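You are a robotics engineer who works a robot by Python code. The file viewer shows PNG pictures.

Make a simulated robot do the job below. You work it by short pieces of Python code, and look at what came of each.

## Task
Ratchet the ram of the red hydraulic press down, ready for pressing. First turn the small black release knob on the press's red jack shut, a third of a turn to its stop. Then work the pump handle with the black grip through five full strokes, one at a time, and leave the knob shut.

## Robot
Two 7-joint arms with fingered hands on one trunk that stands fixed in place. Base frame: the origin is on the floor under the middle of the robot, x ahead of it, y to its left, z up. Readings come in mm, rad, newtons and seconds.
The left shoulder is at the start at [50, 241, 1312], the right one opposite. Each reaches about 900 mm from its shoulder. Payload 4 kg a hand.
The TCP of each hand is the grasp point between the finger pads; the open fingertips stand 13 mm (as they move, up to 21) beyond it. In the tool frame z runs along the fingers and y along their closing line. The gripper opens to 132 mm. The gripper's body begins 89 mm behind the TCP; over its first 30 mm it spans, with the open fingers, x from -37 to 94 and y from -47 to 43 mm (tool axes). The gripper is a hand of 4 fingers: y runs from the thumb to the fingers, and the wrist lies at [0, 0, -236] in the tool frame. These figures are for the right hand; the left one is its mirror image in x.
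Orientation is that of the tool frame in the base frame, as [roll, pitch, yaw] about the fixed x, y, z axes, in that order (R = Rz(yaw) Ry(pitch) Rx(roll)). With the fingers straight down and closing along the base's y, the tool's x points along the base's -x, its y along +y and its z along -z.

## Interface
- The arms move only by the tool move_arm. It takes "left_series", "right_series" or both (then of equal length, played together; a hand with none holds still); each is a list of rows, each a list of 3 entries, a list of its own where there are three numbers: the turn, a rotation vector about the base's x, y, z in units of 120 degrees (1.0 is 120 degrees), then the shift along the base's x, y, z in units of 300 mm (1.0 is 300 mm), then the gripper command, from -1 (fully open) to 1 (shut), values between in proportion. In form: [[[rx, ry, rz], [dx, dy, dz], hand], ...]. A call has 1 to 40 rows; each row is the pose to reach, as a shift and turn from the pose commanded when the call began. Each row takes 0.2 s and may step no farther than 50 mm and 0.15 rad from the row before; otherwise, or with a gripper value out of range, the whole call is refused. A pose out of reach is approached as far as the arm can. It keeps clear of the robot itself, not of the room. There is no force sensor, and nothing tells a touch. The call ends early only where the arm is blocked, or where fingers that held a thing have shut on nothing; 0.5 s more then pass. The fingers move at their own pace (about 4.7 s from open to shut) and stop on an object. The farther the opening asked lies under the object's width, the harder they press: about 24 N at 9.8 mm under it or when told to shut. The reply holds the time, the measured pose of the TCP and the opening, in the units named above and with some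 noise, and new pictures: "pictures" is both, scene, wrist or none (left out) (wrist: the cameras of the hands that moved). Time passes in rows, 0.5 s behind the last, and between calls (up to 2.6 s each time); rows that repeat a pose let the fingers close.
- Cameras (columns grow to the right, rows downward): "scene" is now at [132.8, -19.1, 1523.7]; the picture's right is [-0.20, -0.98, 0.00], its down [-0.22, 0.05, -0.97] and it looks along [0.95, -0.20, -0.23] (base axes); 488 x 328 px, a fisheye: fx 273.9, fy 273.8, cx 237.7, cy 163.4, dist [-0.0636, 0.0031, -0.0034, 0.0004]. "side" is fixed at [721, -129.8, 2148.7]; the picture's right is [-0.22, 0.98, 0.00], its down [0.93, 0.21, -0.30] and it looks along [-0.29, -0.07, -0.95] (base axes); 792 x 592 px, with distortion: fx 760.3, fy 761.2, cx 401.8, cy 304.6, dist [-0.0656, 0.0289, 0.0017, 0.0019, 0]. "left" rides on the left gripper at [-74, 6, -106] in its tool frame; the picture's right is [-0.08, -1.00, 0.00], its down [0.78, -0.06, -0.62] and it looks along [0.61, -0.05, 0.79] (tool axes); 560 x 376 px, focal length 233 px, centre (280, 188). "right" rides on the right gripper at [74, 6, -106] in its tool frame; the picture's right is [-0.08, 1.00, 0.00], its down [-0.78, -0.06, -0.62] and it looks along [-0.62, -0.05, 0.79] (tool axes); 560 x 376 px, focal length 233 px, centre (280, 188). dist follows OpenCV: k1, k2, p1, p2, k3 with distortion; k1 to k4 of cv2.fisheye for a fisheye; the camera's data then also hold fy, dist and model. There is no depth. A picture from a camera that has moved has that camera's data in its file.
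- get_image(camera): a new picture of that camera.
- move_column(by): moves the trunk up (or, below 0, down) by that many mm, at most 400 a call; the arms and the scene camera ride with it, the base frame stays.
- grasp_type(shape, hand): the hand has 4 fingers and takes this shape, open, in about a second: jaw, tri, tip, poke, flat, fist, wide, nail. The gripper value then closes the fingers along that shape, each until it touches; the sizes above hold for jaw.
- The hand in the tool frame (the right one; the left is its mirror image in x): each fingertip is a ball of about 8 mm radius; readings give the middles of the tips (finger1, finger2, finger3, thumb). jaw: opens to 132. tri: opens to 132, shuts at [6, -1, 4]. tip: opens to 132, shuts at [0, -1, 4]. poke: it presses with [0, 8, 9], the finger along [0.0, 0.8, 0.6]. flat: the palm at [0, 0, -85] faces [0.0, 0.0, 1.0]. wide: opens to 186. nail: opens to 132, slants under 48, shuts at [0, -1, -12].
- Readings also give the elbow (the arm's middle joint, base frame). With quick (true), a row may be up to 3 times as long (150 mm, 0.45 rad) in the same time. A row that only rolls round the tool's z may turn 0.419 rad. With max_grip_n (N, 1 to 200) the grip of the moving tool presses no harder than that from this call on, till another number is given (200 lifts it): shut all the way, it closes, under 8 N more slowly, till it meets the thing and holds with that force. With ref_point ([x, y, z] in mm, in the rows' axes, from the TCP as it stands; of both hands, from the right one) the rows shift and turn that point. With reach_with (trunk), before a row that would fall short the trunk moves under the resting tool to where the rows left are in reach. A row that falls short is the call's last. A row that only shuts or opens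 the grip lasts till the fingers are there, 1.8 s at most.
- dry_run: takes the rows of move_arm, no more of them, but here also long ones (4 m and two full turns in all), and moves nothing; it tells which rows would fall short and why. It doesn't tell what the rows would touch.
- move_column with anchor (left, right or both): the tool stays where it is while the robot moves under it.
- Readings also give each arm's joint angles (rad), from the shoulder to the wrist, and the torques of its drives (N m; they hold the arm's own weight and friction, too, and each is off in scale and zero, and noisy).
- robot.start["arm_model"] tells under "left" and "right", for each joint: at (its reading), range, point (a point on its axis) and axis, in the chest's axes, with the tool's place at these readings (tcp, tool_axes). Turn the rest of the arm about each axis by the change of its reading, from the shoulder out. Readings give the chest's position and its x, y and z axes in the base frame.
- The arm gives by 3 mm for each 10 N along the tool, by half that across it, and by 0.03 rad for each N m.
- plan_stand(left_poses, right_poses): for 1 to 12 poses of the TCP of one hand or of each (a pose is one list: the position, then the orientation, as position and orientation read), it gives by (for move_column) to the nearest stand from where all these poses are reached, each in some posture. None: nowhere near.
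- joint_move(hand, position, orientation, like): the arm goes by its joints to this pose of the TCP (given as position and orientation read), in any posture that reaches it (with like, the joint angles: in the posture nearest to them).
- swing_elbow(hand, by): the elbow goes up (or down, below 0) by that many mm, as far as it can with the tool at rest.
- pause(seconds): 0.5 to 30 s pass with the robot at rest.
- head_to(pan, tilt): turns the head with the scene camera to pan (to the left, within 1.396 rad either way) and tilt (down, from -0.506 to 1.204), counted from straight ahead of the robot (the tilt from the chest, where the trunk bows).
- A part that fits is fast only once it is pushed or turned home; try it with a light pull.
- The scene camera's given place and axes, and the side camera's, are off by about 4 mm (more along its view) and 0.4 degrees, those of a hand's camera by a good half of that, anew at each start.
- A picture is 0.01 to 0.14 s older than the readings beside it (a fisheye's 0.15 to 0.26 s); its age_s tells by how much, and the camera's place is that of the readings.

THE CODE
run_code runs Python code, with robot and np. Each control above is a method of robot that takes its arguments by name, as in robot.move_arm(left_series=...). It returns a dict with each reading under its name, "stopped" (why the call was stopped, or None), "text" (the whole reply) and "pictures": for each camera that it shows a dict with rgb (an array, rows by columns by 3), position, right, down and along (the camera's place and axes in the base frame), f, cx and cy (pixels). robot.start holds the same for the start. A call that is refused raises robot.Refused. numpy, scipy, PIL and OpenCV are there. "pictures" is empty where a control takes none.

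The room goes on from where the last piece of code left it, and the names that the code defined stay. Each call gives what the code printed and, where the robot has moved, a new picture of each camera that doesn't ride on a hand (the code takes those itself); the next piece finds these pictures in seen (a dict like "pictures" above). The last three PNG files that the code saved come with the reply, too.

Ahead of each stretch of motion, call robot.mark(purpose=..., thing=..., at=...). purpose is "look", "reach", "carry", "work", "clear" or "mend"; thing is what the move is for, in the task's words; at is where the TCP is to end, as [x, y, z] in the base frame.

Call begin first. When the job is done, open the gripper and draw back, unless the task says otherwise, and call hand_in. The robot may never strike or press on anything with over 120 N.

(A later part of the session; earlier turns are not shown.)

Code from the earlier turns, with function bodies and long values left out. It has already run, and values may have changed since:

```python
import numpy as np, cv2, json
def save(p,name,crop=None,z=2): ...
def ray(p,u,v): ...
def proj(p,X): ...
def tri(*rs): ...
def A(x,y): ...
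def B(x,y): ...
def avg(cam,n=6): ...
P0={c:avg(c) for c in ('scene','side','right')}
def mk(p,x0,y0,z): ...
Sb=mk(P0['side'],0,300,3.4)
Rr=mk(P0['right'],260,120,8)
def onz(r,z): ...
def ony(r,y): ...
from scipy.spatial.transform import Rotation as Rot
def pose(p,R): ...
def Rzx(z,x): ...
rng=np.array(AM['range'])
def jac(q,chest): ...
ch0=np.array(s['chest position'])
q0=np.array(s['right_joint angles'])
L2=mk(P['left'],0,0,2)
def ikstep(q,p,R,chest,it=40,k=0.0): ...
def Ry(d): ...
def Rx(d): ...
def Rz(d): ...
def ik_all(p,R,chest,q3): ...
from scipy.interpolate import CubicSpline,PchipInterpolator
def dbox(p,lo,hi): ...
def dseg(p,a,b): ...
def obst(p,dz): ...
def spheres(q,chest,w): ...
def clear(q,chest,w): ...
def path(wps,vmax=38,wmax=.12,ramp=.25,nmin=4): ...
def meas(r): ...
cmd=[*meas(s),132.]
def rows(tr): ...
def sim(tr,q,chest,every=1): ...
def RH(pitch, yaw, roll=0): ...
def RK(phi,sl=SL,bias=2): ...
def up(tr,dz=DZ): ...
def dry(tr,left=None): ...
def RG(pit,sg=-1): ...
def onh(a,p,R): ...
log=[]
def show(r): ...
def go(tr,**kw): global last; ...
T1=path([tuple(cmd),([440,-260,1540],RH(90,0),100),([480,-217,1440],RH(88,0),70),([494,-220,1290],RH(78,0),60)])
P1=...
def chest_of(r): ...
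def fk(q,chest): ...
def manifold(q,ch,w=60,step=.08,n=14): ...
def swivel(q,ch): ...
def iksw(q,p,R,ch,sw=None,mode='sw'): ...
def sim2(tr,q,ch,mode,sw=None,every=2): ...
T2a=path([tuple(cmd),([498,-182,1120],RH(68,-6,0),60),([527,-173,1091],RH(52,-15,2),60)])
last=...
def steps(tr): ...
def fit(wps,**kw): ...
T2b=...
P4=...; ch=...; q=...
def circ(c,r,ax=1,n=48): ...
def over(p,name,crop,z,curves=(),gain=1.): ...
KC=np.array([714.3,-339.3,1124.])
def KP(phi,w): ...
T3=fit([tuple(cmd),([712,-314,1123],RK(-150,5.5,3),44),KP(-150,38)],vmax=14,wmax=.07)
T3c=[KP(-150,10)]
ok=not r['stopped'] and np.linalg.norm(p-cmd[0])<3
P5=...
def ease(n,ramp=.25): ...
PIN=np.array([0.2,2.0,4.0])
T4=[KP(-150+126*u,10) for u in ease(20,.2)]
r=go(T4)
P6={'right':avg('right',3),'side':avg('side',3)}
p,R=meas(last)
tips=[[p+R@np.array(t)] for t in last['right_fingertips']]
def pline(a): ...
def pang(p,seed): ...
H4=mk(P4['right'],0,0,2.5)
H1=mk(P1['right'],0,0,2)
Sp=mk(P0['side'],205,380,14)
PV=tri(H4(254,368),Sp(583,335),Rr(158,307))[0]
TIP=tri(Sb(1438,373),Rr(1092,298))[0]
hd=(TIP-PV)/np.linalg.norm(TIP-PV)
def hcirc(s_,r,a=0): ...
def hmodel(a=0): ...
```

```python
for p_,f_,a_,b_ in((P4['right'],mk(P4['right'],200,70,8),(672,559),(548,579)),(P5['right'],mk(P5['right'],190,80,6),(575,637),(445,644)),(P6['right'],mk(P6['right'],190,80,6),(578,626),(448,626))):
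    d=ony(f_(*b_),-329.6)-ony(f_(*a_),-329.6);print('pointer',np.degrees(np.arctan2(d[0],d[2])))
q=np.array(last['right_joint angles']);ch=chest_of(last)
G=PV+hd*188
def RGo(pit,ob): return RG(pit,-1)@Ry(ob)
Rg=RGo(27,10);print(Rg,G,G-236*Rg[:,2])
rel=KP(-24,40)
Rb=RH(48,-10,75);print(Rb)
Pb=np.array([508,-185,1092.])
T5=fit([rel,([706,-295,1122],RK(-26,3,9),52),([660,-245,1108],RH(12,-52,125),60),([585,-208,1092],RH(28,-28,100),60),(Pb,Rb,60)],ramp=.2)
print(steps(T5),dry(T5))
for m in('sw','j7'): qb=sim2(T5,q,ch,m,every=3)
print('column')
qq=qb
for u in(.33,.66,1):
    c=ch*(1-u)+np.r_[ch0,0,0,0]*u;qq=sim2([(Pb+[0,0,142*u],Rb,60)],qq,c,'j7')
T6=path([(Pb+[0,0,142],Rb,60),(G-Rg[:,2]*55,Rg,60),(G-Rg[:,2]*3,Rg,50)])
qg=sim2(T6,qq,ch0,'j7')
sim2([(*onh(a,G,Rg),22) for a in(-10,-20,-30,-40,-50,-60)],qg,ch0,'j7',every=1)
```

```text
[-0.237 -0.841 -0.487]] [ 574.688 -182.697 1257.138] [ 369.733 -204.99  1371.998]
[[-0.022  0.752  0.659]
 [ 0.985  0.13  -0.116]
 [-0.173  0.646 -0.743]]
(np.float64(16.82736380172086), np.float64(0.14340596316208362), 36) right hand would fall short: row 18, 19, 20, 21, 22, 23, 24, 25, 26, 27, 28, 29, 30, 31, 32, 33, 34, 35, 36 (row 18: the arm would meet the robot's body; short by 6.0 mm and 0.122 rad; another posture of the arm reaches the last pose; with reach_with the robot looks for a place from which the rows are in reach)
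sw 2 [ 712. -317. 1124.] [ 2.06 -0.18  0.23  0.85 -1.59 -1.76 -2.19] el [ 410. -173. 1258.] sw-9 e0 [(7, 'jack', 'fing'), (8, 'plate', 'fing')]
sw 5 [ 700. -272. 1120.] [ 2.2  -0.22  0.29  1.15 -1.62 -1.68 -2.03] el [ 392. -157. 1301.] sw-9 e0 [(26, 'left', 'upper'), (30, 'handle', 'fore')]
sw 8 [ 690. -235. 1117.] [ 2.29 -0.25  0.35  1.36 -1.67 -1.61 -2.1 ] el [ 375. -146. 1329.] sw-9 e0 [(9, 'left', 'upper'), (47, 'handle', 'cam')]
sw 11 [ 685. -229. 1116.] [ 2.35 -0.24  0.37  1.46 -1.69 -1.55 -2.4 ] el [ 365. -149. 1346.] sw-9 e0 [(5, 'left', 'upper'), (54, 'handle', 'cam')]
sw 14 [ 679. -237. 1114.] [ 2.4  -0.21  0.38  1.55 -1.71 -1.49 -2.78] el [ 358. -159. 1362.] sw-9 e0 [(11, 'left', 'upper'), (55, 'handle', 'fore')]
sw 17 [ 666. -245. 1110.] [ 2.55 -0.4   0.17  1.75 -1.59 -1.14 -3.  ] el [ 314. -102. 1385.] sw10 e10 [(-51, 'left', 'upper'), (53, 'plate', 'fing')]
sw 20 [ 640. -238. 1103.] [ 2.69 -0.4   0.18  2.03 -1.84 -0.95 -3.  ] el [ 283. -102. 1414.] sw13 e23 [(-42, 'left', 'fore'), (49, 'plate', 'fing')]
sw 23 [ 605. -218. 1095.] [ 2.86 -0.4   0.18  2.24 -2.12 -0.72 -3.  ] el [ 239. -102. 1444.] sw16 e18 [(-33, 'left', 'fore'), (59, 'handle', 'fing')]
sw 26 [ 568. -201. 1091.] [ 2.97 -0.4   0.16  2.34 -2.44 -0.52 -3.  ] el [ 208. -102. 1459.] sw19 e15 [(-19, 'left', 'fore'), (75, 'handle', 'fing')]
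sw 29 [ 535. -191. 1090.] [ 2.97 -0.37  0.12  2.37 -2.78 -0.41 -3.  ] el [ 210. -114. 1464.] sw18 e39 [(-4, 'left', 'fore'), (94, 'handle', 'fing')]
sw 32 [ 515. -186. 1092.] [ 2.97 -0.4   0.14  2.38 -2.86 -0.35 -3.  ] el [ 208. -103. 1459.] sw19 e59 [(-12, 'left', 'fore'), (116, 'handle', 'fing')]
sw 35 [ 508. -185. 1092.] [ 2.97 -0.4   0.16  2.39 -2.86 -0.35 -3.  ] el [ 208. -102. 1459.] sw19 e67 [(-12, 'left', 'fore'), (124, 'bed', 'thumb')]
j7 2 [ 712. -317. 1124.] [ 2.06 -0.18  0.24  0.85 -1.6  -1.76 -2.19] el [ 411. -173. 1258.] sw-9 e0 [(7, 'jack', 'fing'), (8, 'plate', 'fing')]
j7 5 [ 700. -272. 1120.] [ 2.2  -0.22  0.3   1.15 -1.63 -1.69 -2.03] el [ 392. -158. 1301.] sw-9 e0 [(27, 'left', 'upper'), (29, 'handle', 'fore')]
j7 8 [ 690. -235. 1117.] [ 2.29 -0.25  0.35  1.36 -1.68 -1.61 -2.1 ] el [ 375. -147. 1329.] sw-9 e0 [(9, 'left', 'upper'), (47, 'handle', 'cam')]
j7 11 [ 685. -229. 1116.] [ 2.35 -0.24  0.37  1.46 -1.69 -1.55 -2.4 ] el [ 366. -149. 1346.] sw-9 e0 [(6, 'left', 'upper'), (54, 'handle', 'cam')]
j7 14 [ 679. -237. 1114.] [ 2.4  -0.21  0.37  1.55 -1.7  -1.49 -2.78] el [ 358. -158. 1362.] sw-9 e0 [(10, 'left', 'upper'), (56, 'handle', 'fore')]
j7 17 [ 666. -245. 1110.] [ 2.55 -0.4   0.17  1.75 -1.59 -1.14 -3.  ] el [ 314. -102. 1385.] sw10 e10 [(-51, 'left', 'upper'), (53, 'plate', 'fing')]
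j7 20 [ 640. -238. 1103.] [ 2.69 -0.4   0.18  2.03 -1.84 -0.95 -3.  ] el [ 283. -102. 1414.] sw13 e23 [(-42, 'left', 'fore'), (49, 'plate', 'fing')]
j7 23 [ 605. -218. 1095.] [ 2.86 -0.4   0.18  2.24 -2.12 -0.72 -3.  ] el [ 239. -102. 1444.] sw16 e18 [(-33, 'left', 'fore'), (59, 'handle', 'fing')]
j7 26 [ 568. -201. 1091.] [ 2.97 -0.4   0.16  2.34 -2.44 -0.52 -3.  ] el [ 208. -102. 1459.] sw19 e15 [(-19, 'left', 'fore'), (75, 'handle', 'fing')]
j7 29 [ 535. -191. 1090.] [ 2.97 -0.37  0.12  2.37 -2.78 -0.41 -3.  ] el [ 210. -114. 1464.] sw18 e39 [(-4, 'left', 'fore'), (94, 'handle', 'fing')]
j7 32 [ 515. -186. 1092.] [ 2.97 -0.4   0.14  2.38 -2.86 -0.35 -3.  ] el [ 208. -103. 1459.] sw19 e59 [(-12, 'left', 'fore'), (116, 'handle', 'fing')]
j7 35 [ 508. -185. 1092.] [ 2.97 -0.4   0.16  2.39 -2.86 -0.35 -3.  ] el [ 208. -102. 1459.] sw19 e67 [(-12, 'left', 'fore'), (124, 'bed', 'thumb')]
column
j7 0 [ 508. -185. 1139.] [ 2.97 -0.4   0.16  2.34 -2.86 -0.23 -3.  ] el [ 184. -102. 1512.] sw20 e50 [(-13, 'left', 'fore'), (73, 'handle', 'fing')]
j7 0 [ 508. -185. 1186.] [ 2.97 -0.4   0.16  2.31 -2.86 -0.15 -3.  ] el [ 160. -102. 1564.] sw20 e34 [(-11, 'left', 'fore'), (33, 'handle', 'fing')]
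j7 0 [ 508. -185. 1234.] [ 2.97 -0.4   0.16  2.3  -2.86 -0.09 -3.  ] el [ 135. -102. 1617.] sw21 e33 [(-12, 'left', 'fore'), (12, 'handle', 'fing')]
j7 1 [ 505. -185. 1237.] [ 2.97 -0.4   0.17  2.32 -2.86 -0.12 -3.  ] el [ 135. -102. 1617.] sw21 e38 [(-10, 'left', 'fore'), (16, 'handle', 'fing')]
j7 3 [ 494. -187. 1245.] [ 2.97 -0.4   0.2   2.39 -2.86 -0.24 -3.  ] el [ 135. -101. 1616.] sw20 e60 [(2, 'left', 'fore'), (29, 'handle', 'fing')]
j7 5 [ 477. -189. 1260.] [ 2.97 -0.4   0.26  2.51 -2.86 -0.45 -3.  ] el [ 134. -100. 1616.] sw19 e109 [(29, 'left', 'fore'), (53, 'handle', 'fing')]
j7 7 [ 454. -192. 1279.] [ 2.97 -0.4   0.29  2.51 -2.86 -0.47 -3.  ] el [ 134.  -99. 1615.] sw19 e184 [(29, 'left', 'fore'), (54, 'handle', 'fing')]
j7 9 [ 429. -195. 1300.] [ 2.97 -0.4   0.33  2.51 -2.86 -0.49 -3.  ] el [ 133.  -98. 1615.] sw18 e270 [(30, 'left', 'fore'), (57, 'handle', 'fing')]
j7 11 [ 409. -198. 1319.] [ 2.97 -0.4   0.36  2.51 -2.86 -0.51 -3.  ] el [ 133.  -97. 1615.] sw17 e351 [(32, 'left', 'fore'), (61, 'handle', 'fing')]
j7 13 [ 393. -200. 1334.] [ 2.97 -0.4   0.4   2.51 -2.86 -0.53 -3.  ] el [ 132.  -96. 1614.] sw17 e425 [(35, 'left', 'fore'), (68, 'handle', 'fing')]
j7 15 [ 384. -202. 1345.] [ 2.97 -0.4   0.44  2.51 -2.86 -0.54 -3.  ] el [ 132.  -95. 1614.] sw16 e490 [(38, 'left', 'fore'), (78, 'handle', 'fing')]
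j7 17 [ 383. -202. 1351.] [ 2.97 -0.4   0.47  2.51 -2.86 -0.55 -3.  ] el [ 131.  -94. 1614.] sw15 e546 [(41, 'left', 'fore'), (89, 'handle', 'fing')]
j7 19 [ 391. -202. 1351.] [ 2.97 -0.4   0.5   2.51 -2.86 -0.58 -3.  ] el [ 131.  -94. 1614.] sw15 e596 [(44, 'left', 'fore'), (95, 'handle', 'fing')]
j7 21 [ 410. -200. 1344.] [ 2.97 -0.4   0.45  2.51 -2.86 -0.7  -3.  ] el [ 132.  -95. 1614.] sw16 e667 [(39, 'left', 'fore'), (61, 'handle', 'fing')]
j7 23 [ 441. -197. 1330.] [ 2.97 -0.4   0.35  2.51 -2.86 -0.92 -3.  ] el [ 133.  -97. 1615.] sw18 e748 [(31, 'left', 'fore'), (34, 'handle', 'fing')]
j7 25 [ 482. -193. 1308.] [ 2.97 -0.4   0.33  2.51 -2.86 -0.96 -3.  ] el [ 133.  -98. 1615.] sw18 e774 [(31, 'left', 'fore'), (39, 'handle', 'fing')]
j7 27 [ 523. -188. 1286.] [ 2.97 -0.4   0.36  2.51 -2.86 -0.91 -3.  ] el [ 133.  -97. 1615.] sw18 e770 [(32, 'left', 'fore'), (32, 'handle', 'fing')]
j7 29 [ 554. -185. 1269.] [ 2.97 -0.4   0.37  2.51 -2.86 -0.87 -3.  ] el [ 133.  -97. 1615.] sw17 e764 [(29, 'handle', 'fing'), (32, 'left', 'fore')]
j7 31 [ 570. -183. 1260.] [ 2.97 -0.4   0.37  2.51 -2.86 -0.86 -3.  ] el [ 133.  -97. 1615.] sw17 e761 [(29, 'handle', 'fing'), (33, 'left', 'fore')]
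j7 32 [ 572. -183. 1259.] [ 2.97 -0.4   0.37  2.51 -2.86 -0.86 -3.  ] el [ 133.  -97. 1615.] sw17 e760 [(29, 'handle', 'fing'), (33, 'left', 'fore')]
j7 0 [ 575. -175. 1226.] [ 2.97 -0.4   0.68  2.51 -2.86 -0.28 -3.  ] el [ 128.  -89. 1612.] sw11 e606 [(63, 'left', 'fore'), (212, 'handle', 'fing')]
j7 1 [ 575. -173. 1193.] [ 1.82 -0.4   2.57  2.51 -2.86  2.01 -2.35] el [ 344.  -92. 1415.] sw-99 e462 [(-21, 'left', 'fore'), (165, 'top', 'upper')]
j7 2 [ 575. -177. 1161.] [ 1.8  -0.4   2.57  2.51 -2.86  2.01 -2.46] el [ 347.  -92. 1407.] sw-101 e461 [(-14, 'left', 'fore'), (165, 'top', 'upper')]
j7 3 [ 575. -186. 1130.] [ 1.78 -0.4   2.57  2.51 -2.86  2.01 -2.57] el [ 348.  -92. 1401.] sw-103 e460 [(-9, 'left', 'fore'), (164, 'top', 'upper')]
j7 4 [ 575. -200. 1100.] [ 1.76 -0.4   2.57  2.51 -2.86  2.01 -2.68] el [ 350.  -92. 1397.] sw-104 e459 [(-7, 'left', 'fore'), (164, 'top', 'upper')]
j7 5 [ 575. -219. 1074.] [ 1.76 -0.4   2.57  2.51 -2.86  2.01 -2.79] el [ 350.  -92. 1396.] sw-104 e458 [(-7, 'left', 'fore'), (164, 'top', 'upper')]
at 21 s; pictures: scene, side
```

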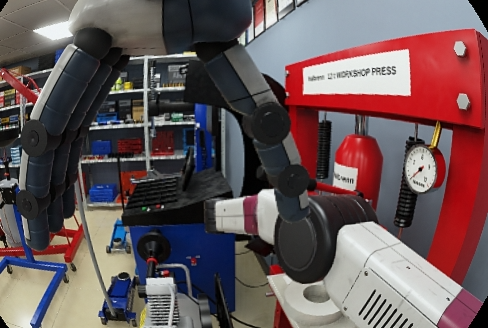

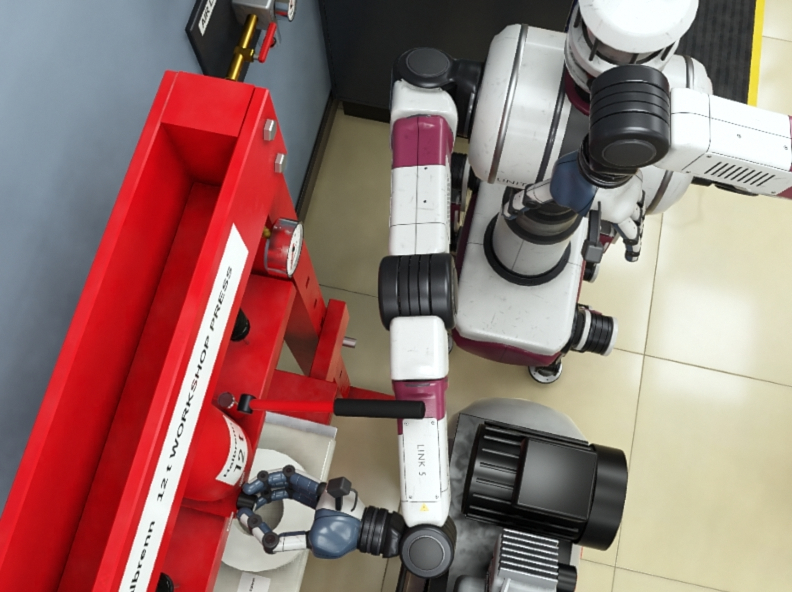

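```python
for p_,f_,a_,b_ in((P4['right'],mk(P4['right'],200,70,8),(672,559),(548,579)),(P5['right'],mk(P5['right'],190,80,6),(575,637),(445,644)),(P6['right'],mk(P6['right'],190,80,6),(578,626),(448,626))):
    d=ony(f_(*b_),-329.6)-ony(f_(*a_),-329.6);print('pointer',np.degrees(np.arctan2(d[0],d[2])))
def eul(R): y,p,r=Rot.from_matrix(R@Rzx([1,0,0],[0,0,-1]).T).as_euler('ZYX',degrees=True);return np.array([p,y,r])
def epath(wps,vmax=38,wmax=.14,ramp=.2,start=None):
    V=np.array([np.r_[p,e,w] for p,e,w in wps],float)
    d=[max(np.linalg.norm(V[i+1,:3]-V[i,:3])/vmax,Rot.from_matrix(RH(*V[i+1,3:6])@RH(*V[i,3:6]).T).magnitude()/wmax,.1) for i in range(len(V)-1)]
    u=np.r_[0,np.cumsum(d)];f=PchipInterpolator(u,V);n=max(4,int(np.ceil(u[-1]/(1-ramp))))
    R0=RH(*V[0,3:6]) if start is None else start
    while True:
        X=f(np.r_[0,ease(n,ramp)]*u[-1]);rv=np.array([Rot.from_matrix(RH(*x[3:6])@R0.T).as_rotvec() for x in X])
        if np.linalg.norm(np.diff(rv,axis=0),axis=1).max()<.147 and np.linalg.norm(np.diff(X[:,:3],axis=0),axis=1).max()<48: break
        n+=1
    return [(x[:3],RH(*x[3:6]),float(x[6])) for x in X[1:]]
print(eul(cmd[1]),eul(Rg))
eb=[48,-12,-78];Rb=RH(*eb);Pb=np.array([505,-192,1085.])
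T5=epath([(rel[0],eul(rel[1]),40),([706,-302,1122],[3,-80,-152],50),([660,-268,1105],[12,-55,-128],60),([585,-225,1088],[28,-30,-102],60),(Pb,eb,60)])
print(steps(T5),dry(T5))
qb=sim2(T5,q,ch,'j7',every=3)
print('column')
qq=qb
for u in(.33,.66,1):
    c=ch*(1-u)+np.r_[ch0,0,0,0]*u;qq=sim2([(Pb+[0,0,142*u],Rb,60)],qq,c,'j7')
T6=epath([(Pb+[0,0,142],eb,60),(G-Rg[:,2]*55,eul(Rg),60),(G-Rg[:,2]*3,eul(Rg),50)])
qg=sim2(T6,qq,ch0,'j7')
sim2([(*onh(a,G,Rg),22) for a in(-10,-20,-30,-40,-50,-60)],qg,ch0,'j7',every=1)
```

```text
pointer -59.11938171996991
pointer -60.66526797732387
pointer 60.93794267294347
[   2.74   -88.779 -155.971] [ 29.123   6.208 -74.27 ]
(np.float64(23.496706734491955), np.float64(0.13990866918651354), 17) every row is in reach
j7 2 [ 705. -301. 1122.] [ 2.14 -0.18  0.27  1.04 -1.61 -1.71 -2.04] el [ 401. -171. 1285.] sw-10 e0 [(17, 'handle', 'fore'), (19, 'jack', 'fing')]
j7 5 [ 676. -277. 1111.] [ 2.38 -0.11  0.38  1.56 -1.73 -1.53 -1.53] el [ 367. -191. 1360.] sw-13 e0 [(30, 'handle', 'cam'), (32, 'plate', 'fing')]
j7 8 [ 635. -252. 1098.] [ 2.56  0.03  0.49  1.96 -1.92 -1.38 -1.13] el [ 331. -237. 1410.] sw-19 e0 [(51, 'top', 'upper'), (54, 'left', 'fore')]
j7 11 [ 579. -222. 1088.] [ 2.69  0.26  0.6   2.27 -2.04 -1.23 -0.91] el [ 290. -313. 1436.] sw-29 e0 [(0, 'top', 'upper'), (8, 'upright', 'upper')]
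j7 14 [ 519. -197. 1085.] [ 2.81  0.5   0.69  2.4  -1.87 -1.06 -0.95] el [ 245. -388. 1436.] sw-40 e0 [(20, 'top', 'fore'), (24, 'upright', 'fore')]
j7 16 [ 505. -192. 1085.] [ 2.83  0.54  0.71  2.41 -1.79 -1.03 -0.99] el [ 236. -401. 1434.] sw-42 e0 [(21, 'top', 'fore'), (28, 'upright', 'fore')]
column
j7 0 [ 505. -192. 1132.] [ 2.78  0.53  0.69  2.38 -1.79 -1.01 -1.  ] el [ 229. -397. 1481.] sw-41 e0 [(26, 'top', 'fore'), (33, 'upright', 'fore')]
j7 0 [ 505. -192. 1179.] [ 2.72  0.51  0.68  2.35 -1.8  -0.99 -1.02] el [ 222. -393. 1529.] sw-41 e0 [(31, 'top', 'fore'), (36, 'left', 'fore')]
j7 0 [ 505. -192. 1227.] [ 2.66  0.5   0.67  2.31 -1.8  -0.96 -1.04] el [ 215. -388. 1577.] sw-40 e0 [(17, 'handle', 'thumb'), (36, 'left', 'fore')]
j7 1 [ 507. -192. 1257.] [ 2.72  0.59  0.65  2.39 -1.99 -0.95 -1.01] el [ 193. -415. 1574.] sw-43 e0 [(24, 'handle', 'thumb'), (44, 'top', 'fore')]
j7 3 [ 517. -190. 1281.] [ 2.73  0.72  0.63  2.45 -2.27 -0.92 -1.  ] el [ 182. -454. 1550.] sw-50 e0 [(33, 'gauge', 'cam'), (36, 'handle', 'thumb')]
j7 5 [ 539. -186. 1279.] [ 2.67  0.72  0.63  2.4  -2.36 -0.89 -1.  ] el [ 195. -455. 1541.] sw-51 e0 [(20, 'handle', 'fing'), (23, 'top', 'fore')]
j7 7 [ 572. -183. 1259.] [ 2.55  0.69  0.64  2.31 -2.44 -0.87 -0.97] el [ 225. -444. 1529.] sw-50 e0 [(-1, 'top', 'fore'), (6, 'upright', 'fore')]
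j7 0 [ 575. -175. 1226.] [ 2.47  0.55  0.63  2.3  -2.47 -0.99 -0.97] el [ 257. -404. 1535.] sw-44 e0 [(-22, 'handle', 'thumb'), (-1, 'top', 'fore')]
j7 1 [ 575. -173. 1193.] [ 2.4   0.42  0.6   2.29 -2.49 -1.1  -0.98] el [ 285. -364. 1533.] sw-39 e0 [(-5, 'top', 'fore'), (-1, 'upright', 'fore')]
j7 2 [ 575. -177. 1161.] [ 2.33  0.3   0.57  2.26 -2.5  -1.2  -1.01] el [ 311. -325. 1522.] sw-34 e0 [(-22, 'top', 'upper'), (-10, 'upright', 'upper')]
j7 3 [ 575. -186. 1130.] [ 2.24  0.19  0.51  2.23 -2.51 -1.29 -1.04] el [ 333. -290. 1504.] sw-30 e0 [(-2, 'top', 'upper'), (11, 'upright', 'upper')]
j7 4 [ 575. -200. 1100.] [ 2.16  0.09  0.45  2.18 -2.5  -1.38 -1.08] el [ 351. -260. 1480.] sw-25 e0 [(28, 'top', 'upper'), (41, 'upright', 'upper')]
j7 5 [ 575. -219. 1074.] [ 2.07  0.02  0.37  2.13 -2.5  -1.45 -1.13] el [ 366. -236. 1452.] sw-21 e0 [(52, 'top', 'upper'), (65, 'upright', 'upper')]
at 21 s; pictures: scene, side
```

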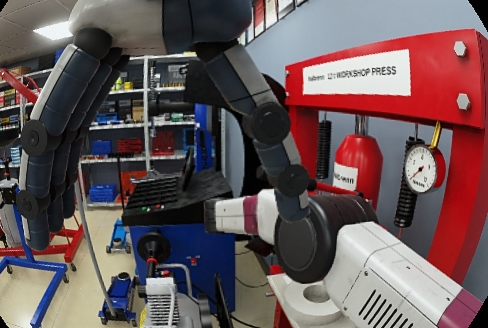

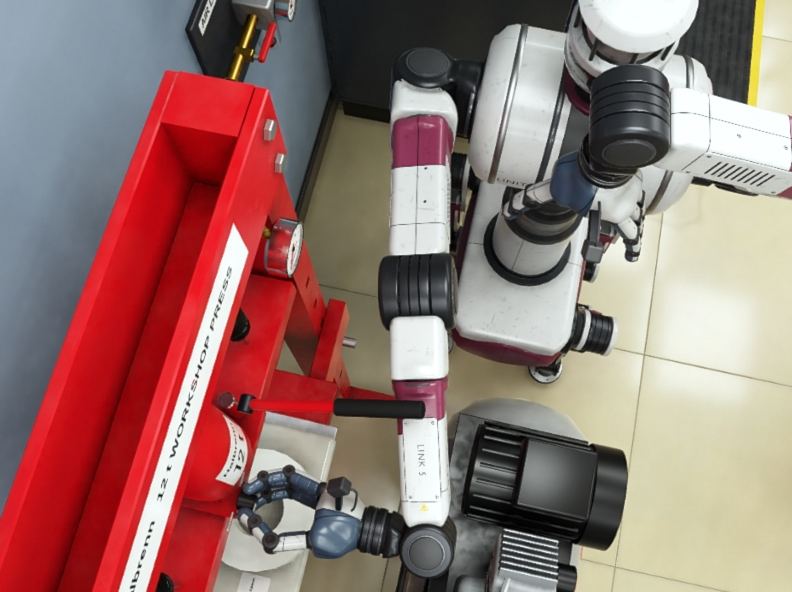

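```python
def ikw(q,p,R,ch,W,it=30):
    q=q.copy();Wi=1/np.array(W,float)
    for _ in range(it):
        pp,RR,pts,axs=fk(q,ch)
        e=np.r_[(p-pp)/1000,Rot.from_matrix(R@RR.T).as_rotvec()*.3]
        if np.linalg.norm(e)<1e-4:break
        J=np.vstack([np.cross(axs,pp-pts).T/1000,axs.T*.3]);free=Wi.copy()
        for _2 in range(3):
            dq=free*(J.T@np.linalg.solve((J*free)@J.T+1e-6*np.eye(6),e))
            bad=(((q>=rng[:,1]-1e-6)&(dq>0))|((q<=rng[:,0]+1e-6)&(dq<0)))&(free>0)
            if not bad.any():break
            free[bad]=0
        n=np.abs(dq).max()
        if n>.06:dq*=.06/n
        q=np.clip(q+dq,rng[:,0],rng[:,1])
    return q,np.linalg.norm(e)*1000
def simw(tr,q,ch,ww,every=3,pr=True):
    W=[1,1,1,1,ww,ww,ww]
    for i,(p,R,w) in enumerate(tr):
        q,e=ikw(q,np.array(p,float),R,ch,W)
        if pr and(i%every==every-1 or i==len(tr)-1): print(ww,i,np.round(p),q.round(2),'el',fk(q,ch)[2][3].round(),'sw%.0f e%.0f'%(swivel(q,ch),e),clear(q,ch,w))
    return q
Q=lambda r:np.array(r['right_joint angles'])
data=[(q0,T1,ch0,Q(log[0][2])),(np.array([2.967,0.553,0.613,1.998,-0.817,-1.122,-0.764]),T2a,ch,Q(log[1][2])),(np.array([2.943,0.271,0.552,2.26,-1.518,-0.754,0.318]),T2b,ch,Q(log[2][2])),(Q(log[2][2]),T3,ch,Q(log[3][2])),(Q(log[4][2]),T4,ch,Q(log[5][2]))]
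print('actual',[round(swivel(d[3],d[2]),1) for d in data])
for ww in(.01,.1,.25,.5,1): print(ww,[round(swivel(simw(d[1],d[0],d[2],ww,pr=False),d[2]),1) for d in data])
```

```text
actual [np.float64(14.4), np.float64(-30.1), np.float64(-6.3), np.float64(-7.1), np.float64(-9.0)]
0.01 [np.float64(28.4), np.float64(-33.4), np.float64(-21.4), np.float64(-7.0), np.float64(-6.8)]
0.1 [np.float64(28.0), np.float64(-30.7), np.float64(-17.6), np.float64(-7.2), np.float64(-7.2)]
0.25 [np.float64(27.5), np.float64(-26.6), np.float64(-12.5), np.float64(-7.5), np.float64(-7.6)]
0.5 [np.float64(26.9), np.float64(-23.1), np.float64(-6.6), np.float64(-7.8), np.float64(-8.1)]
1 [np.float64(26.2), np.float64(-21.3), np.float64(0.3), np.float64(-8.2), np.float64(-8.5)]
at 21 s; pictures: none, as the robot has not moved
```

```python
LOFF=np.zeros(3);_ob=obst
def obst(p,dz):
    o=_ob(p,dz);o['left']=_ob(p-LOFF,dz)['left']
    if NOH: del o['handle']
    return o
NOH=False
LOFF=np.array([0,260,0.])
for pit,ob in((5,42),):
    Rg=RGo(pit,ob);eg=eul(Rg);print(pit,ob,eg,G-236*Rg[:,2])
    PG=G-Rg[:,2]*75;print(PG)
    T5=epath([(rel[0],eul(rel[1]),40),([704,-295,1120],[2,-80,-152],50),([640,-215,1108],[4,-60,-128],60),([540,-150,1140],[8,-44,-98],60),([512,-138,1215],[14,-38,-82],60),(PG,eg,60)])
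    T6=epath([(PG,eg,60),(G-Rg[:,2]*3,eg,50)])
    print(steps(T5),dry(T5+T6+[(*onh(a,G,Rg),22) for a in(-20,-40,-55,0,15)],LOFF))
    for ww in(.1,1):
        NOH=False;qb=simw(T5,q,ch,ww,2);NOH=True;qg=simw(T6,qb,ch,ww,9)
        simw([(*onh(a,G,Rg),22) for a in(-10,-20,-30,-40,-50,-60)],qg,ch,ww,2)
```

```text
5 42 [ 16.055 -32.113 -79.292] [ 382.593  -62.133 1322.407]
[ 513.641 -144.382 1277.88 ]
(np.float64(38.68153605768574), np.float64(0.14690266512677222), 18) every row is in reach
0.1 1 [ 712. -317. 1123.] [ 2.05 -0.18  0.22  0.84 -1.59 -1.76 -2.19] el [ 411. -172. 1255.] sw-9 e0 [(8, 'jack', 'fing'), (8, 'plate', 'fing')]
0.1 3 [ 694. -275. 1117.] [ 2.2  -0.23  0.27  1.17 -1.6  -1.69 -1.9 ] el [ 391. -154. 1301.] sw-7 e0 [(32, 'handle', 'fore'), (41, 'plate', 'fing')]
0.1 5 [ 664. -238. 1110.] [ 2.34 -0.27  0.34  1.47 -1.62 -1.61 -1.53] el [ 366. -139. 1340.] sw-7 e0 [(55, 'handle', 'cam'), (73, 'plate', 'fing')]
0.1 7 [ 628. -205. 1109.] [ 2.46 -0.3   0.42  1.71 -1.64 -1.56 -1.19] el [ 338. -126. 1372.] sw-6 e0 [(86, 'handle', 'cam'), (103, 'plate', 'fing')]
0.1 9 [ 580. -172. 1120.] [ 2.62 -0.32  0.55  1.93 -1.64 -1.54 -0.87] el [ 301. -118. 1407.] sw-6 e0 [(73, 'handle', 'thumb'), (139, 'plate', 'fing')]
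0.1 11 [ 539. -150. 1141.] [ 2.77 -0.29  0.68  2.1  -1.63 -1.51 -0.62] el [ 262. -124. 1440.] sw-6 e0 [(63, 'handle', 'thumb'), (152, 'left', 'fore')]
0.1 13 [ 513. -138. 1203.] [ 2.97 -0.12  0.82  2.17 -1.57 -1.45 -0.57] el [ 207. -178. 1485.] sw-9 e0 [(31, 'handle', 'thumb'), (120, 'left', 'fore')]
0.1 15 [ 513. -141. 1259.] [ 2.97  0.12  0.94  2.17 -1.64 -1.55 -0.72] el [ 205. -257. 1491.] sw-20 e0 [(28, 'handle', 'thumb'), (102, 'top', 'upper')]
0.1 17 [ 514. -144. 1278.] [ 2.97  0.19  0.98  2.16 -1.67 -1.57 -0.79] el [ 204. -281. 1489.] sw-24 e0 [(29, 'handle', 'fing'), (91, 'top', 'upper')]
0.1 3 [ 572. -181. 1258.] [ 2.87  0.24  0.84  2.11 -1.84 -1.48 -0.81] el [ 236. -302. 1472.] sw-29 e0 [(54, 'top', 'upper'), (59, 'upright', 'upper')]
0.1 1 [ 575. -173. 1193.] [ 2.68  0.07  0.77  2.17 -2.01 -1.7  -0.78] el [ 296. -242. 1441.] sw-26 e0 [(54, 'top', 'upper'), (66, 'upright', 'upper')]
0.1 3 [ 575. -186. 1130.] [ 2.44 -0.06  0.62  2.18 -2.19 -1.93 -0.79] el [ 354. -202. 1381.] sw-24 e0 [(76, 'gauge', 'upper'), (84, 'top', 'upper')]
0.1 5 [ 575. -219. 1074.] [ 2.26 -0.25  0.3   2.15 -2.24 -2.01 -0.74] el [ 381. -147. 1318.] sw-8 e0 [(90, 'plate', 'fing'), (97, 'beam', 'fing')]
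1 1 [ 712. -317. 1123.] [ 2.05 -0.18  0.23  0.84 -1.6  -1.77 -2.19] el [ 411. -173. 1255.] sw-9 e0 [(8, 'jack', 'fing'), (8, 'plate', 'fing')]
1 3 [ 694. -275. 1117.] [ 2.2  -0.22  0.29  1.17 -1.62 -1.7  -1.9 ] el [ 392. -158. 1301.] sw-9 e0 [(31, 'handle', 'fore'), (41, 'plate', 'fing')]
1 5 [ 664. -238. 1110.] [ 2.33 -0.24  0.37  1.47 -1.65 -1.65 -1.53] el [ 369. -148. 1339.] sw-10 e0 [(55, 'handle', 'cam'), (73, 'plate', 'fing')]
1 7 [ 628. -205. 1109.] [ 2.44 -0.26  0.46  1.71 -1.69 -1.62 -1.19] el [ 346. -141. 1370.] sw-10 e0 [(86, 'handle', 'cam'), (103, 'plate', 'fing')]
1 9 [ 580. -172. 1120.] [ 2.57 -0.25  0.6   1.93 -1.69 -1.62 -0.88] el [ 316. -138. 1403.] sw-12 e0 [(73, 'handle', 'thumb'), (139, 'plate', 'fing')]
1 11 [ 539. -150. 1141.] [ 2.7  -0.21  0.74  2.1  -1.68 -1.62 -0.63] el [ 284. -149. 1434.] sw-14 e0 [(63, 'handle', 'thumb'), (143, 'top', 'upper')]
1 13 [ 513. -138. 1203.] [ 2.87 -0.04  0.89  2.17 -1.63 -1.59 -0.57] el [ 236. -204. 1476.] sw-17 e0 [(31, 'handle', 'thumb'), (117, 'top', 'upper')]
1 15 [ 513. -141. 1259.] [ 2.97  0.12  0.94  2.17 -1.64 -1.55 -0.72] el [ 205. -257. 1491.] sw-20 e0 [(28, 'handle', 'thumb'), (102, 'top', 'upper')]
1 17 [ 514. -144. 1278.] [ 2.97  0.19  0.98  2.16 -1.67 -1.57 -0.79] el [ 204. -281. 1489.] sw-24 e0 [(29, 'handle', 'fing'), (91, 'top', 'upper')]
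1 3 [ 572. -181. 1258.] [ 2.87  0.24  0.84  2.11 -1.84 -1.48 -0.81] el [ 235. -302. 1473.] sw-29 e0 [(54, 'top', 'upper'), (59, 'upright', 'upper')]
1 1 [ 575. -173. 1193.] [ 2.74 -0.    0.72  2.17 -1.97 -1.61 -0.74] el [ 280. -221. 1452.] sw-20 e0 [(80, 'top', 'upper'), (92, 'upright', 'upper')]
1 3 [ 575. -186. 1130.] [ 2.55 -0.22  0.52  2.18 -2.07 -1.76 -0.68] el [ 325. -151. 1399.] sw-11 e0 [(123, 'plate', 'fing'), (129, 'top', 'upper')]
1 5 [ 575. -219. 1074.] [ 2.29 -0.37  0.24  2.15 -2.15 -1.9  -0.66] el [ 365. -110. 1320.] sw-0 e0 [(90, 'plate', 'fing'), (97, 'beam', 'fing')]
at 21 s; pictures: scene, side
```

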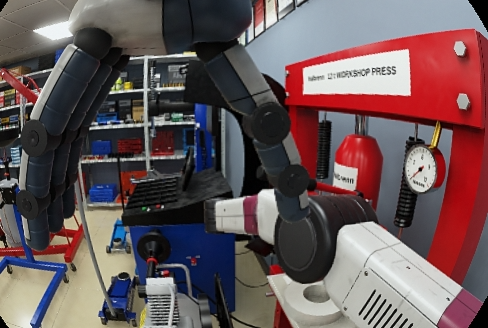

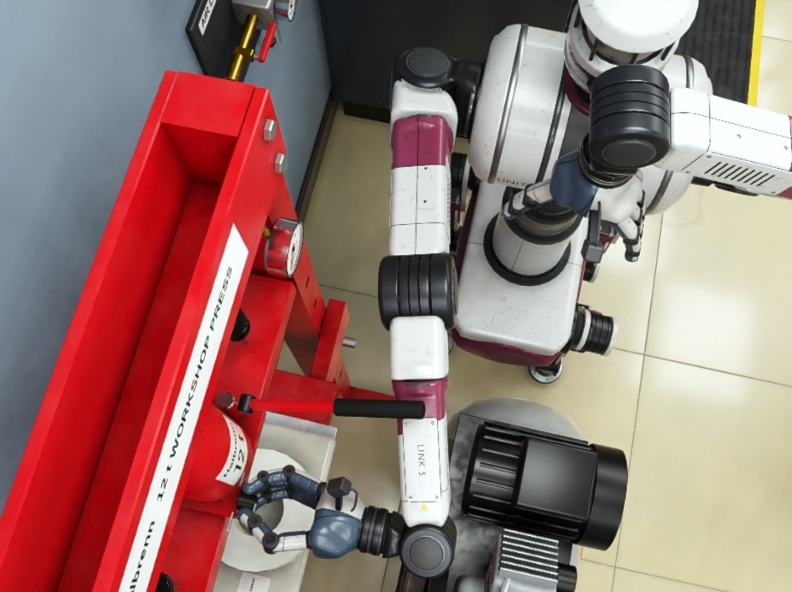

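```python
robot.mark(purpose='clear',thing='release knob',at=[704,-295,1121])
pr_=cmd[0]+[-.5,0,2]
r=go([(pr_,cmd[1],10),(pr_,cmd[1],42)])
P7={'right':avg('right',3)}
over(P7['right'],'a.png',(190,80,380,240),6,[pline(60)],1.5)
print(onz(L2(175,147),900),onz(L2(175,147),750))
```

```text
t 22.7 stop None p [ 714.9 -336.6 1126.7] err [-0.7 -1.3 -0.1] rot [-0.2 -0.1  0.1] w 41.4
 q [1.977, -0.164, 0.206, 0.672, -1.597, -1.791, -2.304] tau [21.43, 0.03, -0.11, -5.94, -0.91, -0.44, -0.05] el [418.6, -179.9, 1231.9] chest [65.0, 0.3, 1171.4]
 tips [[22.7, 28.9, 5.5], [0.2, 30.4, 6.2], [-23.4, 27.6, 5.3], [0.7, -31.9, 4.1]]
[211.822 488.999 900.   ] [171.74  599.762 750.   ]
at 23 s; pictures: scene, side, a.png
```

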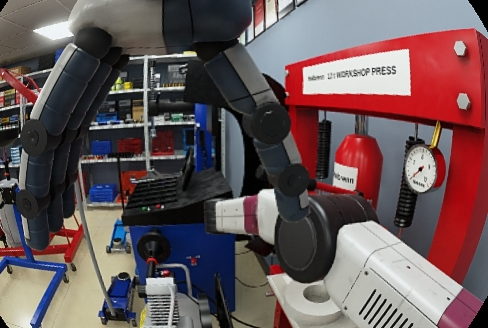

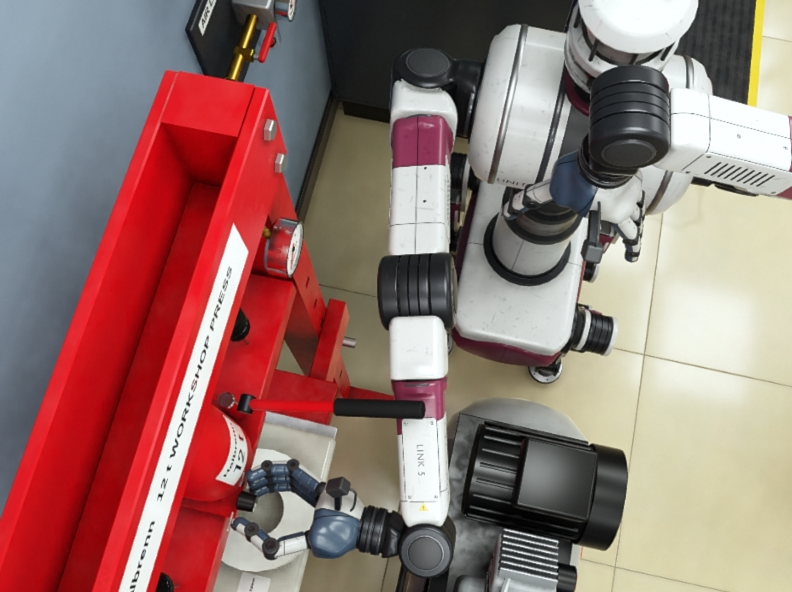

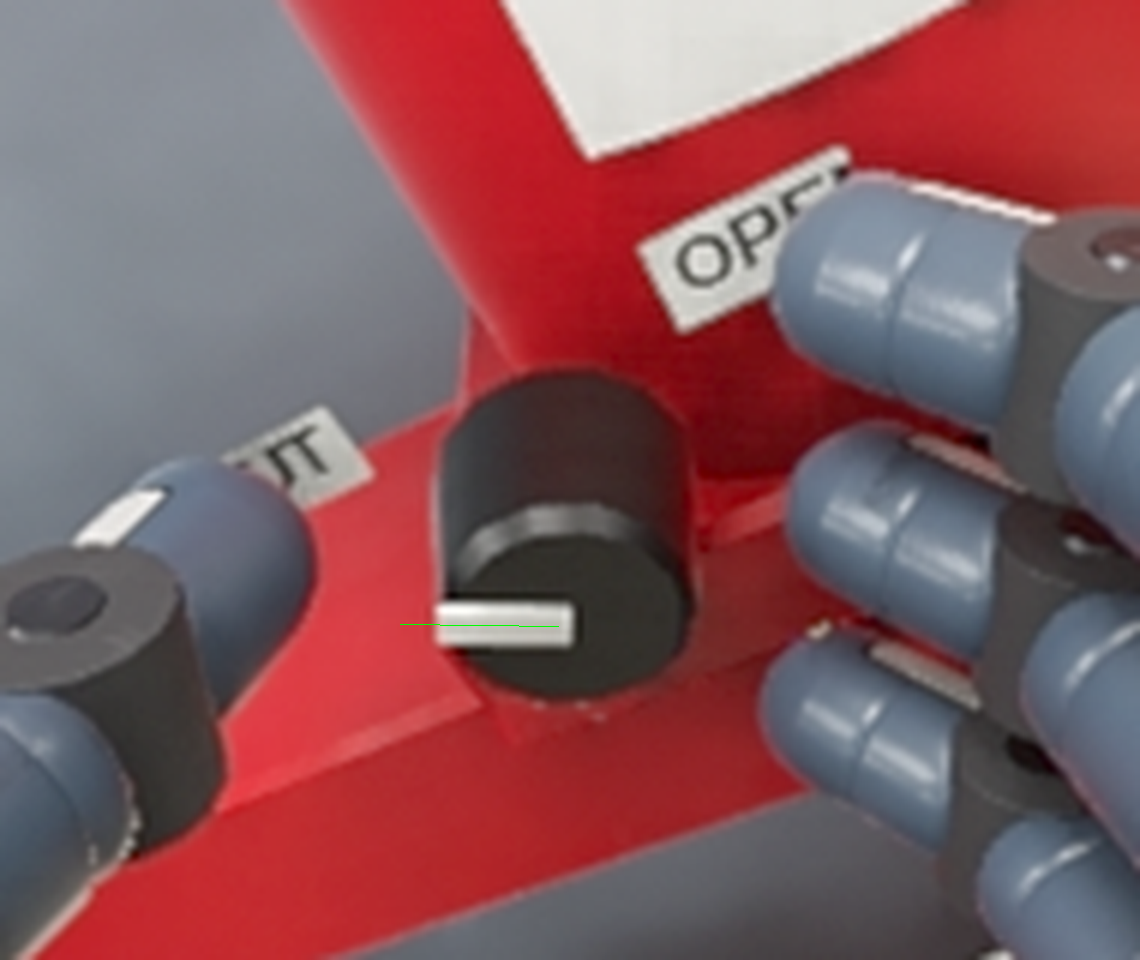

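```python
def spheres(q,chest,w):
    p,R,pts,axs=fk(q,chest);S=[]
    for t in np.linspace(.3,1,5):S.append((pts[1]+t*(pts[3]-pts[1]),55,'upper'))
    for sg in(-1,1):S.append((pts[3]+sg*15*axs[3],58,'elbow'))
    for t in(.4,.8):S.append((pts[3]+t*(pts[4]-pts[3]),50,'block'))
    for t in np.linspace(0,1,8):S.append((pts[4]+t*(pts[5]-pts[4]),45,'fore'))
    S.append((pts[5],55,'wrist'))
    for z in(-200,-160,-120):S.append((p+R@[0,0,z],47,'palm'))
    S.append((p+R@[76,6,-110],26,'cam'))
    for y,z in((w/2+8,5),(w/4+38,-12),(w/10+60,-42),(48,-70)):
        for x in(-23,0,23):S.append((p+R@[x,y,z],11,'fing'))
        S.append((p+R@[0,-y,z],11,'thumb'))
    return S
q=Q(last);ch=chest_of(last);LOFF=np.array([0,220,0.])
Rg=RGo(-3,40);eg=eul(Rg);print(eg,G-236*Rg[:,2])
PG=G-Rg[:,2]*76;print(PG)
T5=epath([(cmd[0],eul(cmd[1]),42),([707,-298,1120],[-3,-82,-153],50),([640,-215,1104],[0,-60,-128],58),([540,-152,1135],[4,-43,-98],58),([508,-140,1205],[8,-36,-82],58),(PG,eg,58)])
T6=epath([(PG,eg,58),(G-Rg[:,2]*3,eg,45)])
nl=11;LS=[[[0,0,0],list(LOFF*u/300),-1] for u in np.r_[ease(nl,.25),np.ones(len(T5)-nl)]]
print(steps(T5),robot.dry_run(right_series=rows(T5),left_series=LS)['text'])
print(dry(T5+T6+[(*onh(a,G,Rg),22) for a in(-20,-40,-55,0,15)],LOFF))
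for ww in(.1,1):
    NOH=False;qb=simw(T5,q,ch,ww,2);NOH=True;qg=simw(T6,qb,ch,ww,9)
    simw([(*onh(a,G,Rg),22) for a in(-10,-20,-30,-40,-50,-60)],qg,ch,ww,2)
```

```text
[  9.463 -31.632 -73.701] [ 376.485  -60.607 1295.94 ]
[ 510.86  -143.38  1269.634]
(np.float64(38.4348753078735), np.float64(0.14062307989224557), 18) every row is in reach
left fingertips at the last pose, as now bent (base frame): [[344.0, 281.0, 1312.0], [321.0, 281.0, 1313.0], [298.0, 281.0, 1313.0], [321.0, 131.0, 1313.0]]
right fingertips at the last pose, as now bent (base frame): [[503.0, -156.0, 1235.0], [517.0, -138.0, 1240.0], [528.0, -119.0, 1248.0], [514.0, -156.0, 1298.0]]
every row is in reach
0.1 1 [ 712. -317. 1124.] [ 2.01 -0.19  0.21  0.8  -1.63 -1.79 -2.21] el [ 414. -170. 1242.] sw-8 e0 [(11, 'plate', 'fing'), (12, 'jack', 'fing')]
0.1 3 [ 697. -277. 1115.] [ 2.13 -0.24  0.25  1.09 -1.65 -1.76 -1.93] el [ 399. -152. 1278.] sw-8 e0 [(26, 'handle', 'fore'), (45, 'plate', 'fing')]
0.1 5 [ 667. -240. 1107.] [ 2.28 -0.28  0.32  1.42 -1.66 -1.68 -1.54] el [ 375. -137. 1322.] sw-7 e0 [(58, 'handle', 'fore'), (75, 'plate', 'fing')]
0.1 7 [ 631. -208. 1104.] [ 2.41 -0.31  0.4   1.68 -1.68 -1.63 -1.18] el [ 349. -124. 1357.] sw-7 e0 [(92, 'handle', 'cam'), (103, 'plate', 'fing')]
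0.1 9 [ 585. -176. 1114.] [ 2.55 -0.33  0.52  1.92 -1.69 -1.61 -0.85] el [ 315. -115. 1392.] sw-7 e0 [(70, 'handle', 'thumb'), (137, 'plate', 'fing')]
0.1 11 [ 541. -153. 1134.] [ 2.71 -0.31  0.66  2.11 -1.69 -1.59 -0.57] el [ 278. -119. 1427.] sw-7 e0 [(62, 'handle', 'thumb'), (119, 'left', 'fore')]
0.1 13 [ 509. -140. 1192.] [ 2.93 -0.17  0.81  2.24 -1.66 -1.51 -0.45] el [ 217. -160. 1476.] sw-8 e0 [(44, 'handle', 'thumb'), (95, 'left', 'wrist')]
0.1 15 [ 509. -141. 1249.] [ 2.97  0.05  0.91  2.24 -1.73 -1.58 -0.52] el [ 207. -235. 1491.] sw-17 e0 [(35, 'handle', 'thumb'), (84, 'left', 'wrist')]
0.1 17 [ 511. -143. 1270.] [ 2.97  0.13  0.95  2.23 -1.75 -1.6  -0.57] el [ 206. -259. 1491.] sw-20 e0 [(33, 'handle', 'fing'), (83, 'top', 'elbow')]
0.1 3 [ 572. -181. 1258.] [ 2.88  0.19  0.79  2.16 -1.94 -1.51 -0.61] el [ 236. -283. 1475.] sw-25 e0 [(45, 'top', 'elbow'), (52, 'upright', 'elbow')]
0.1 1 [ 575. -173. 1193.] [ 2.67  0.01  0.71  2.21 -2.1  -1.74 -0.59] el [ 299. -226. 1438.] sw-23 e0 [(52, 'top', 'elbow'), (64, 'upright', 'elbow')]
0.1 3 [ 575. -186. 1130.] [ 2.42 -0.1   0.55  2.21 -2.28 -1.98 -0.63] el [ 358. -191. 1373.] sw-20 e0 [(67, 'gauge', 'elbow'), (81, 'top', 'elbow')]
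0.1 5 [ 575. -219. 1074.] [ 2.24 -0.34  0.18  2.17 -2.28 -2.01 -0.54] el [ 377. -121. 1306.] sw1 e0 [(89, 'beam', 'fing'), (92, 'plate', 'fing')]
1 1 [ 712. -317. 1124.] [ 2.01 -0.19  0.2   0.8  -1.62 -1.79 -2.21] el [ 414. -169. 1242.] sw-8 e0 [(11, 'plate', 'fing'), (12, 'jack', 'fing')]
1 3 [ 697. -277. 1115.] [ 2.13 -0.25  0.24  1.09 -1.64 -1.75 -1.93] el [ 399. -151. 1278.] sw-7 e0 [(27, 'handle', 'fore'), (45, 'plate', 'fing')]
1 5 [ 667. -240. 1107.] [ 2.27 -0.27  0.33  1.42 -1.67 -1.69 -1.54] el [ 376. -139. 1321.] sw-8 e0 [(57, 'handle', 'fore'), (75, 'plate', 'fing')]
1 7 [ 631. -208. 1104.] [ 2.4  -0.29  0.43  1.68 -1.71 -1.66 -1.18] el [ 353. -132. 1355.] sw-9 e0 [(92, 'handle', 'cam'), (103, 'plate', 'fing')]
1 9 [ 585. -176. 1114.] [ 2.53 -0.29  0.56  1.92 -1.73 -1.66 -0.86] el [ 324. -128. 1389.] sw-11 e0 [(70, 'handle', 'thumb'), (137, 'gauge', 'elbow')]
1 11 [ 541. -153. 1134.] [ 2.66 -0.25  0.7   2.11 -1.73 -1.67 -0.58] el [ 294. -138. 1422.] sw-13 e0 [(62, 'handle', 'thumb'), (126, 'left', 'fore')]
1 13 [ 509. -140. 1192.] [ 2.84 -0.09  0.86  2.24 -1.72 -1.64 -0.47] el [ 245. -186. 1469.] sw-15 e0 [(44, 'handle', 'thumb'), (95, 'left', 'wrist')]
1 15 [ 509. -141. 1249.] [ 2.96  0.06  0.92  2.24 -1.73 -1.59 -0.53] el [ 210. -237. 1490.] sw-17 e0 [(35, 'handle', 'thumb'), (84, 'left', 'wrist')]
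1 17 [ 511. -143. 1270.] [ 2.97  0.13  0.95  2.23 -1.75 -1.6  -0.57] el [ 206. -259. 1491.] sw-20 e0 [(33, 'handle', 'fing'), (83, 'top', 'elbow')]
1 3 [ 572. -181. 1258.] [ 2.88  0.19  0.79  2.16 -1.94 -1.51 -0.6 ] el [ 236. -283. 1476.] sw-25 e0 [(46, 'top', 'elbow'), (53, 'upright', 'elbow')]
1 1 [ 575. -173. 1193.] [ 2.73 -0.06  0.66  2.21 -2.05 -1.65 -0.54] el [ 283. -202. 1448.] sw-16 e0 [(79, 'top', 'elbow'), (91, 'upright', 'elbow')]
1 3 [ 575. -186. 1130.] [ 2.52 -0.27  0.45  2.21 -2.15 -1.81 -0.5 ] el [ 329. -136. 1388.] sw-7 e0 [(124, 'plate', 'fing'), (128, 'gauge', 'elbow')]
1 5 [ 575. -219. 1074.] [ 2.25 -0.4   0.15  2.17 -2.23 -1.96 -0.49] el [ 369. -103. 1305.] sw5 e0 [(89, 'beam', 'fing'), (92, 'plate', 'fing')]
at 23 s; pictures: scene, side
```

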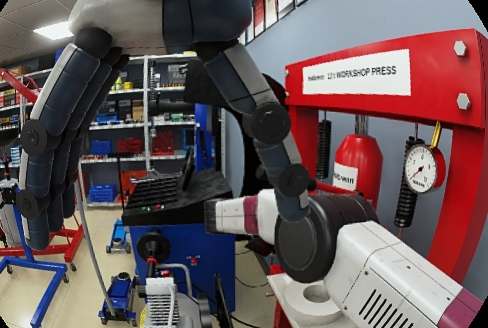

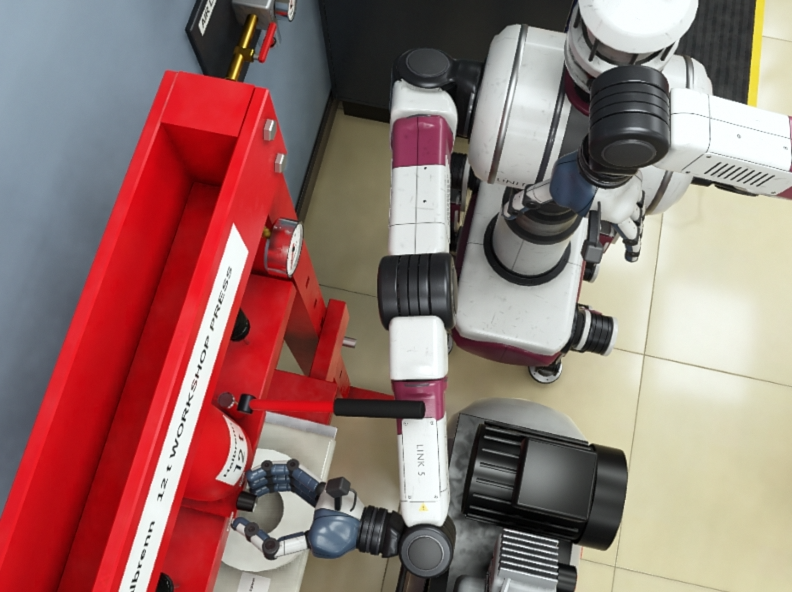

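```python
NOH=False;LOFF=np.array([0,210,0.])
Rg=RGo(-8,45);eg=eul(Rg);PG=G-Rg[:,2]*78;print(eg,PG,G-236*Rg[:,2])
T5=epath([(cmd[0],eul(cmd[1]),42),([707,-298,1120],[-4,-82,-153],50),([642,-213,1103],[-2,-62,-127],58),([545,-146,1133],[2,-47,-95],58),([513,-131,1202],[6,-41,-78],58),(PG,eg,58)],vmax=34,wmax=.13)
nl=12;LS=[[[0,0,0],list(LOFF*u/300),-1] for u in np.r_[ease(nl,.25),np.ones(len(T5)-nl)]]
d=robot.dry_run(right_series=rows(T5),left_series=LS)['text'];print(steps(T5),d)
qq=q;mins=[]
for t in T5:
    qq=simw([t],qq,ch,.5,pr=False);mins.append(clear(qq,ch,t[2])[0])
print(mins)
if d.startswith('every') and min(m[0] for m in mins[3:])>15:
    robot.mark(purpose='reach',thing='pump handle',at=G.round().tolist())
    r=go(T5,left_series=LS);q=Q(r);ch=chest_of(r);print(swivel(q,ch),clear(q,ch,58),r['left_position'],r['left_elbow'])
    P8={c:avg(c,4) for c in('right','scene','side')};over(P8['right'],'a.png',(0,0,560,376),2.5,hmodel(),1.4);over(P8['scene'],'b.png',(200,100,440,328),5,hmodel(),1.2)
```

```text
[  7.274 -37.634 -71.012] [ 513.414 -135.452 1267.014] [ 389.297  -39.752 1287.019]
(np.float64(34.934977195053804), np.float64(0.14383776767358392), 19) every row is in reach
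left fingertips at the last pose, as now bent (base frame): [[344.0, 271.0, 1312.0], [321.0, 271.0, 1313.0], [298.0, 271.0, 1313.0], [321.0, 121.0, 1313.0]]
right fingertips at the last pose, as now bent (base frame): [[507.0, -147.0, 1232.0], [522.0, -130.0, 1238.0], [535.0, -113.0, 1247.0], [514.0, -149.0, 1295.0]]
[(-1, 'plate', 'fing'), (9, 'plate', 'fing'), (22, 'handle', 'fore'), (26, 'handle', 'fore'), (37, 'handle', 'fore'), (53, 'handle', 'fore'), (70, 'handle', 'fore'), (88, 'handle', 'fore'), (92, 'handle', 'thumb'), (79, 'handle', 'thumb'), (69, 'handle', 'thumb'), (65, 'handle', 'thumb'), (63, 'handle', 'thumb'), (54, 'handle', 'thumb'), (42, 'handle', 'thumb'), (32, 'handle', 'thumb'), (33, 'handle', 'thumb'), (35, 'handle', 'fing'), (32, 'handle', 'fing')]
t 26.9 stop None p [ 512.6 -135.7 1267. ] err [-0.8 -0.2 -0. ] rot [-0.1  0.2 -0.1] w 57.3
 q [2.864, 0.066, 0.988, 2.14, -1.733, -1.758, -0.499] tau [9.74, 3.19, 2.3, -4.57, -0.8, -0.78, 0.05] el [236.0, -238.1, 1476.8] chest [64.6, 0.2, 1171.8]
 tips [[23.5, 37.1, 4.3], [-0.2, 36.3, 5.4], [-22.2, 36.4, 4.4], [0.4, -38.1, 2.7]]
-22.931487458563463 [(31, 'handle', 'fing'), (51, 'left', 'wrist')] [320.7, 196.1, 1317.7] [224.7, 456.8, 1396.9]
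at 27 s; pictures: scene, side, a.png, b.png
```

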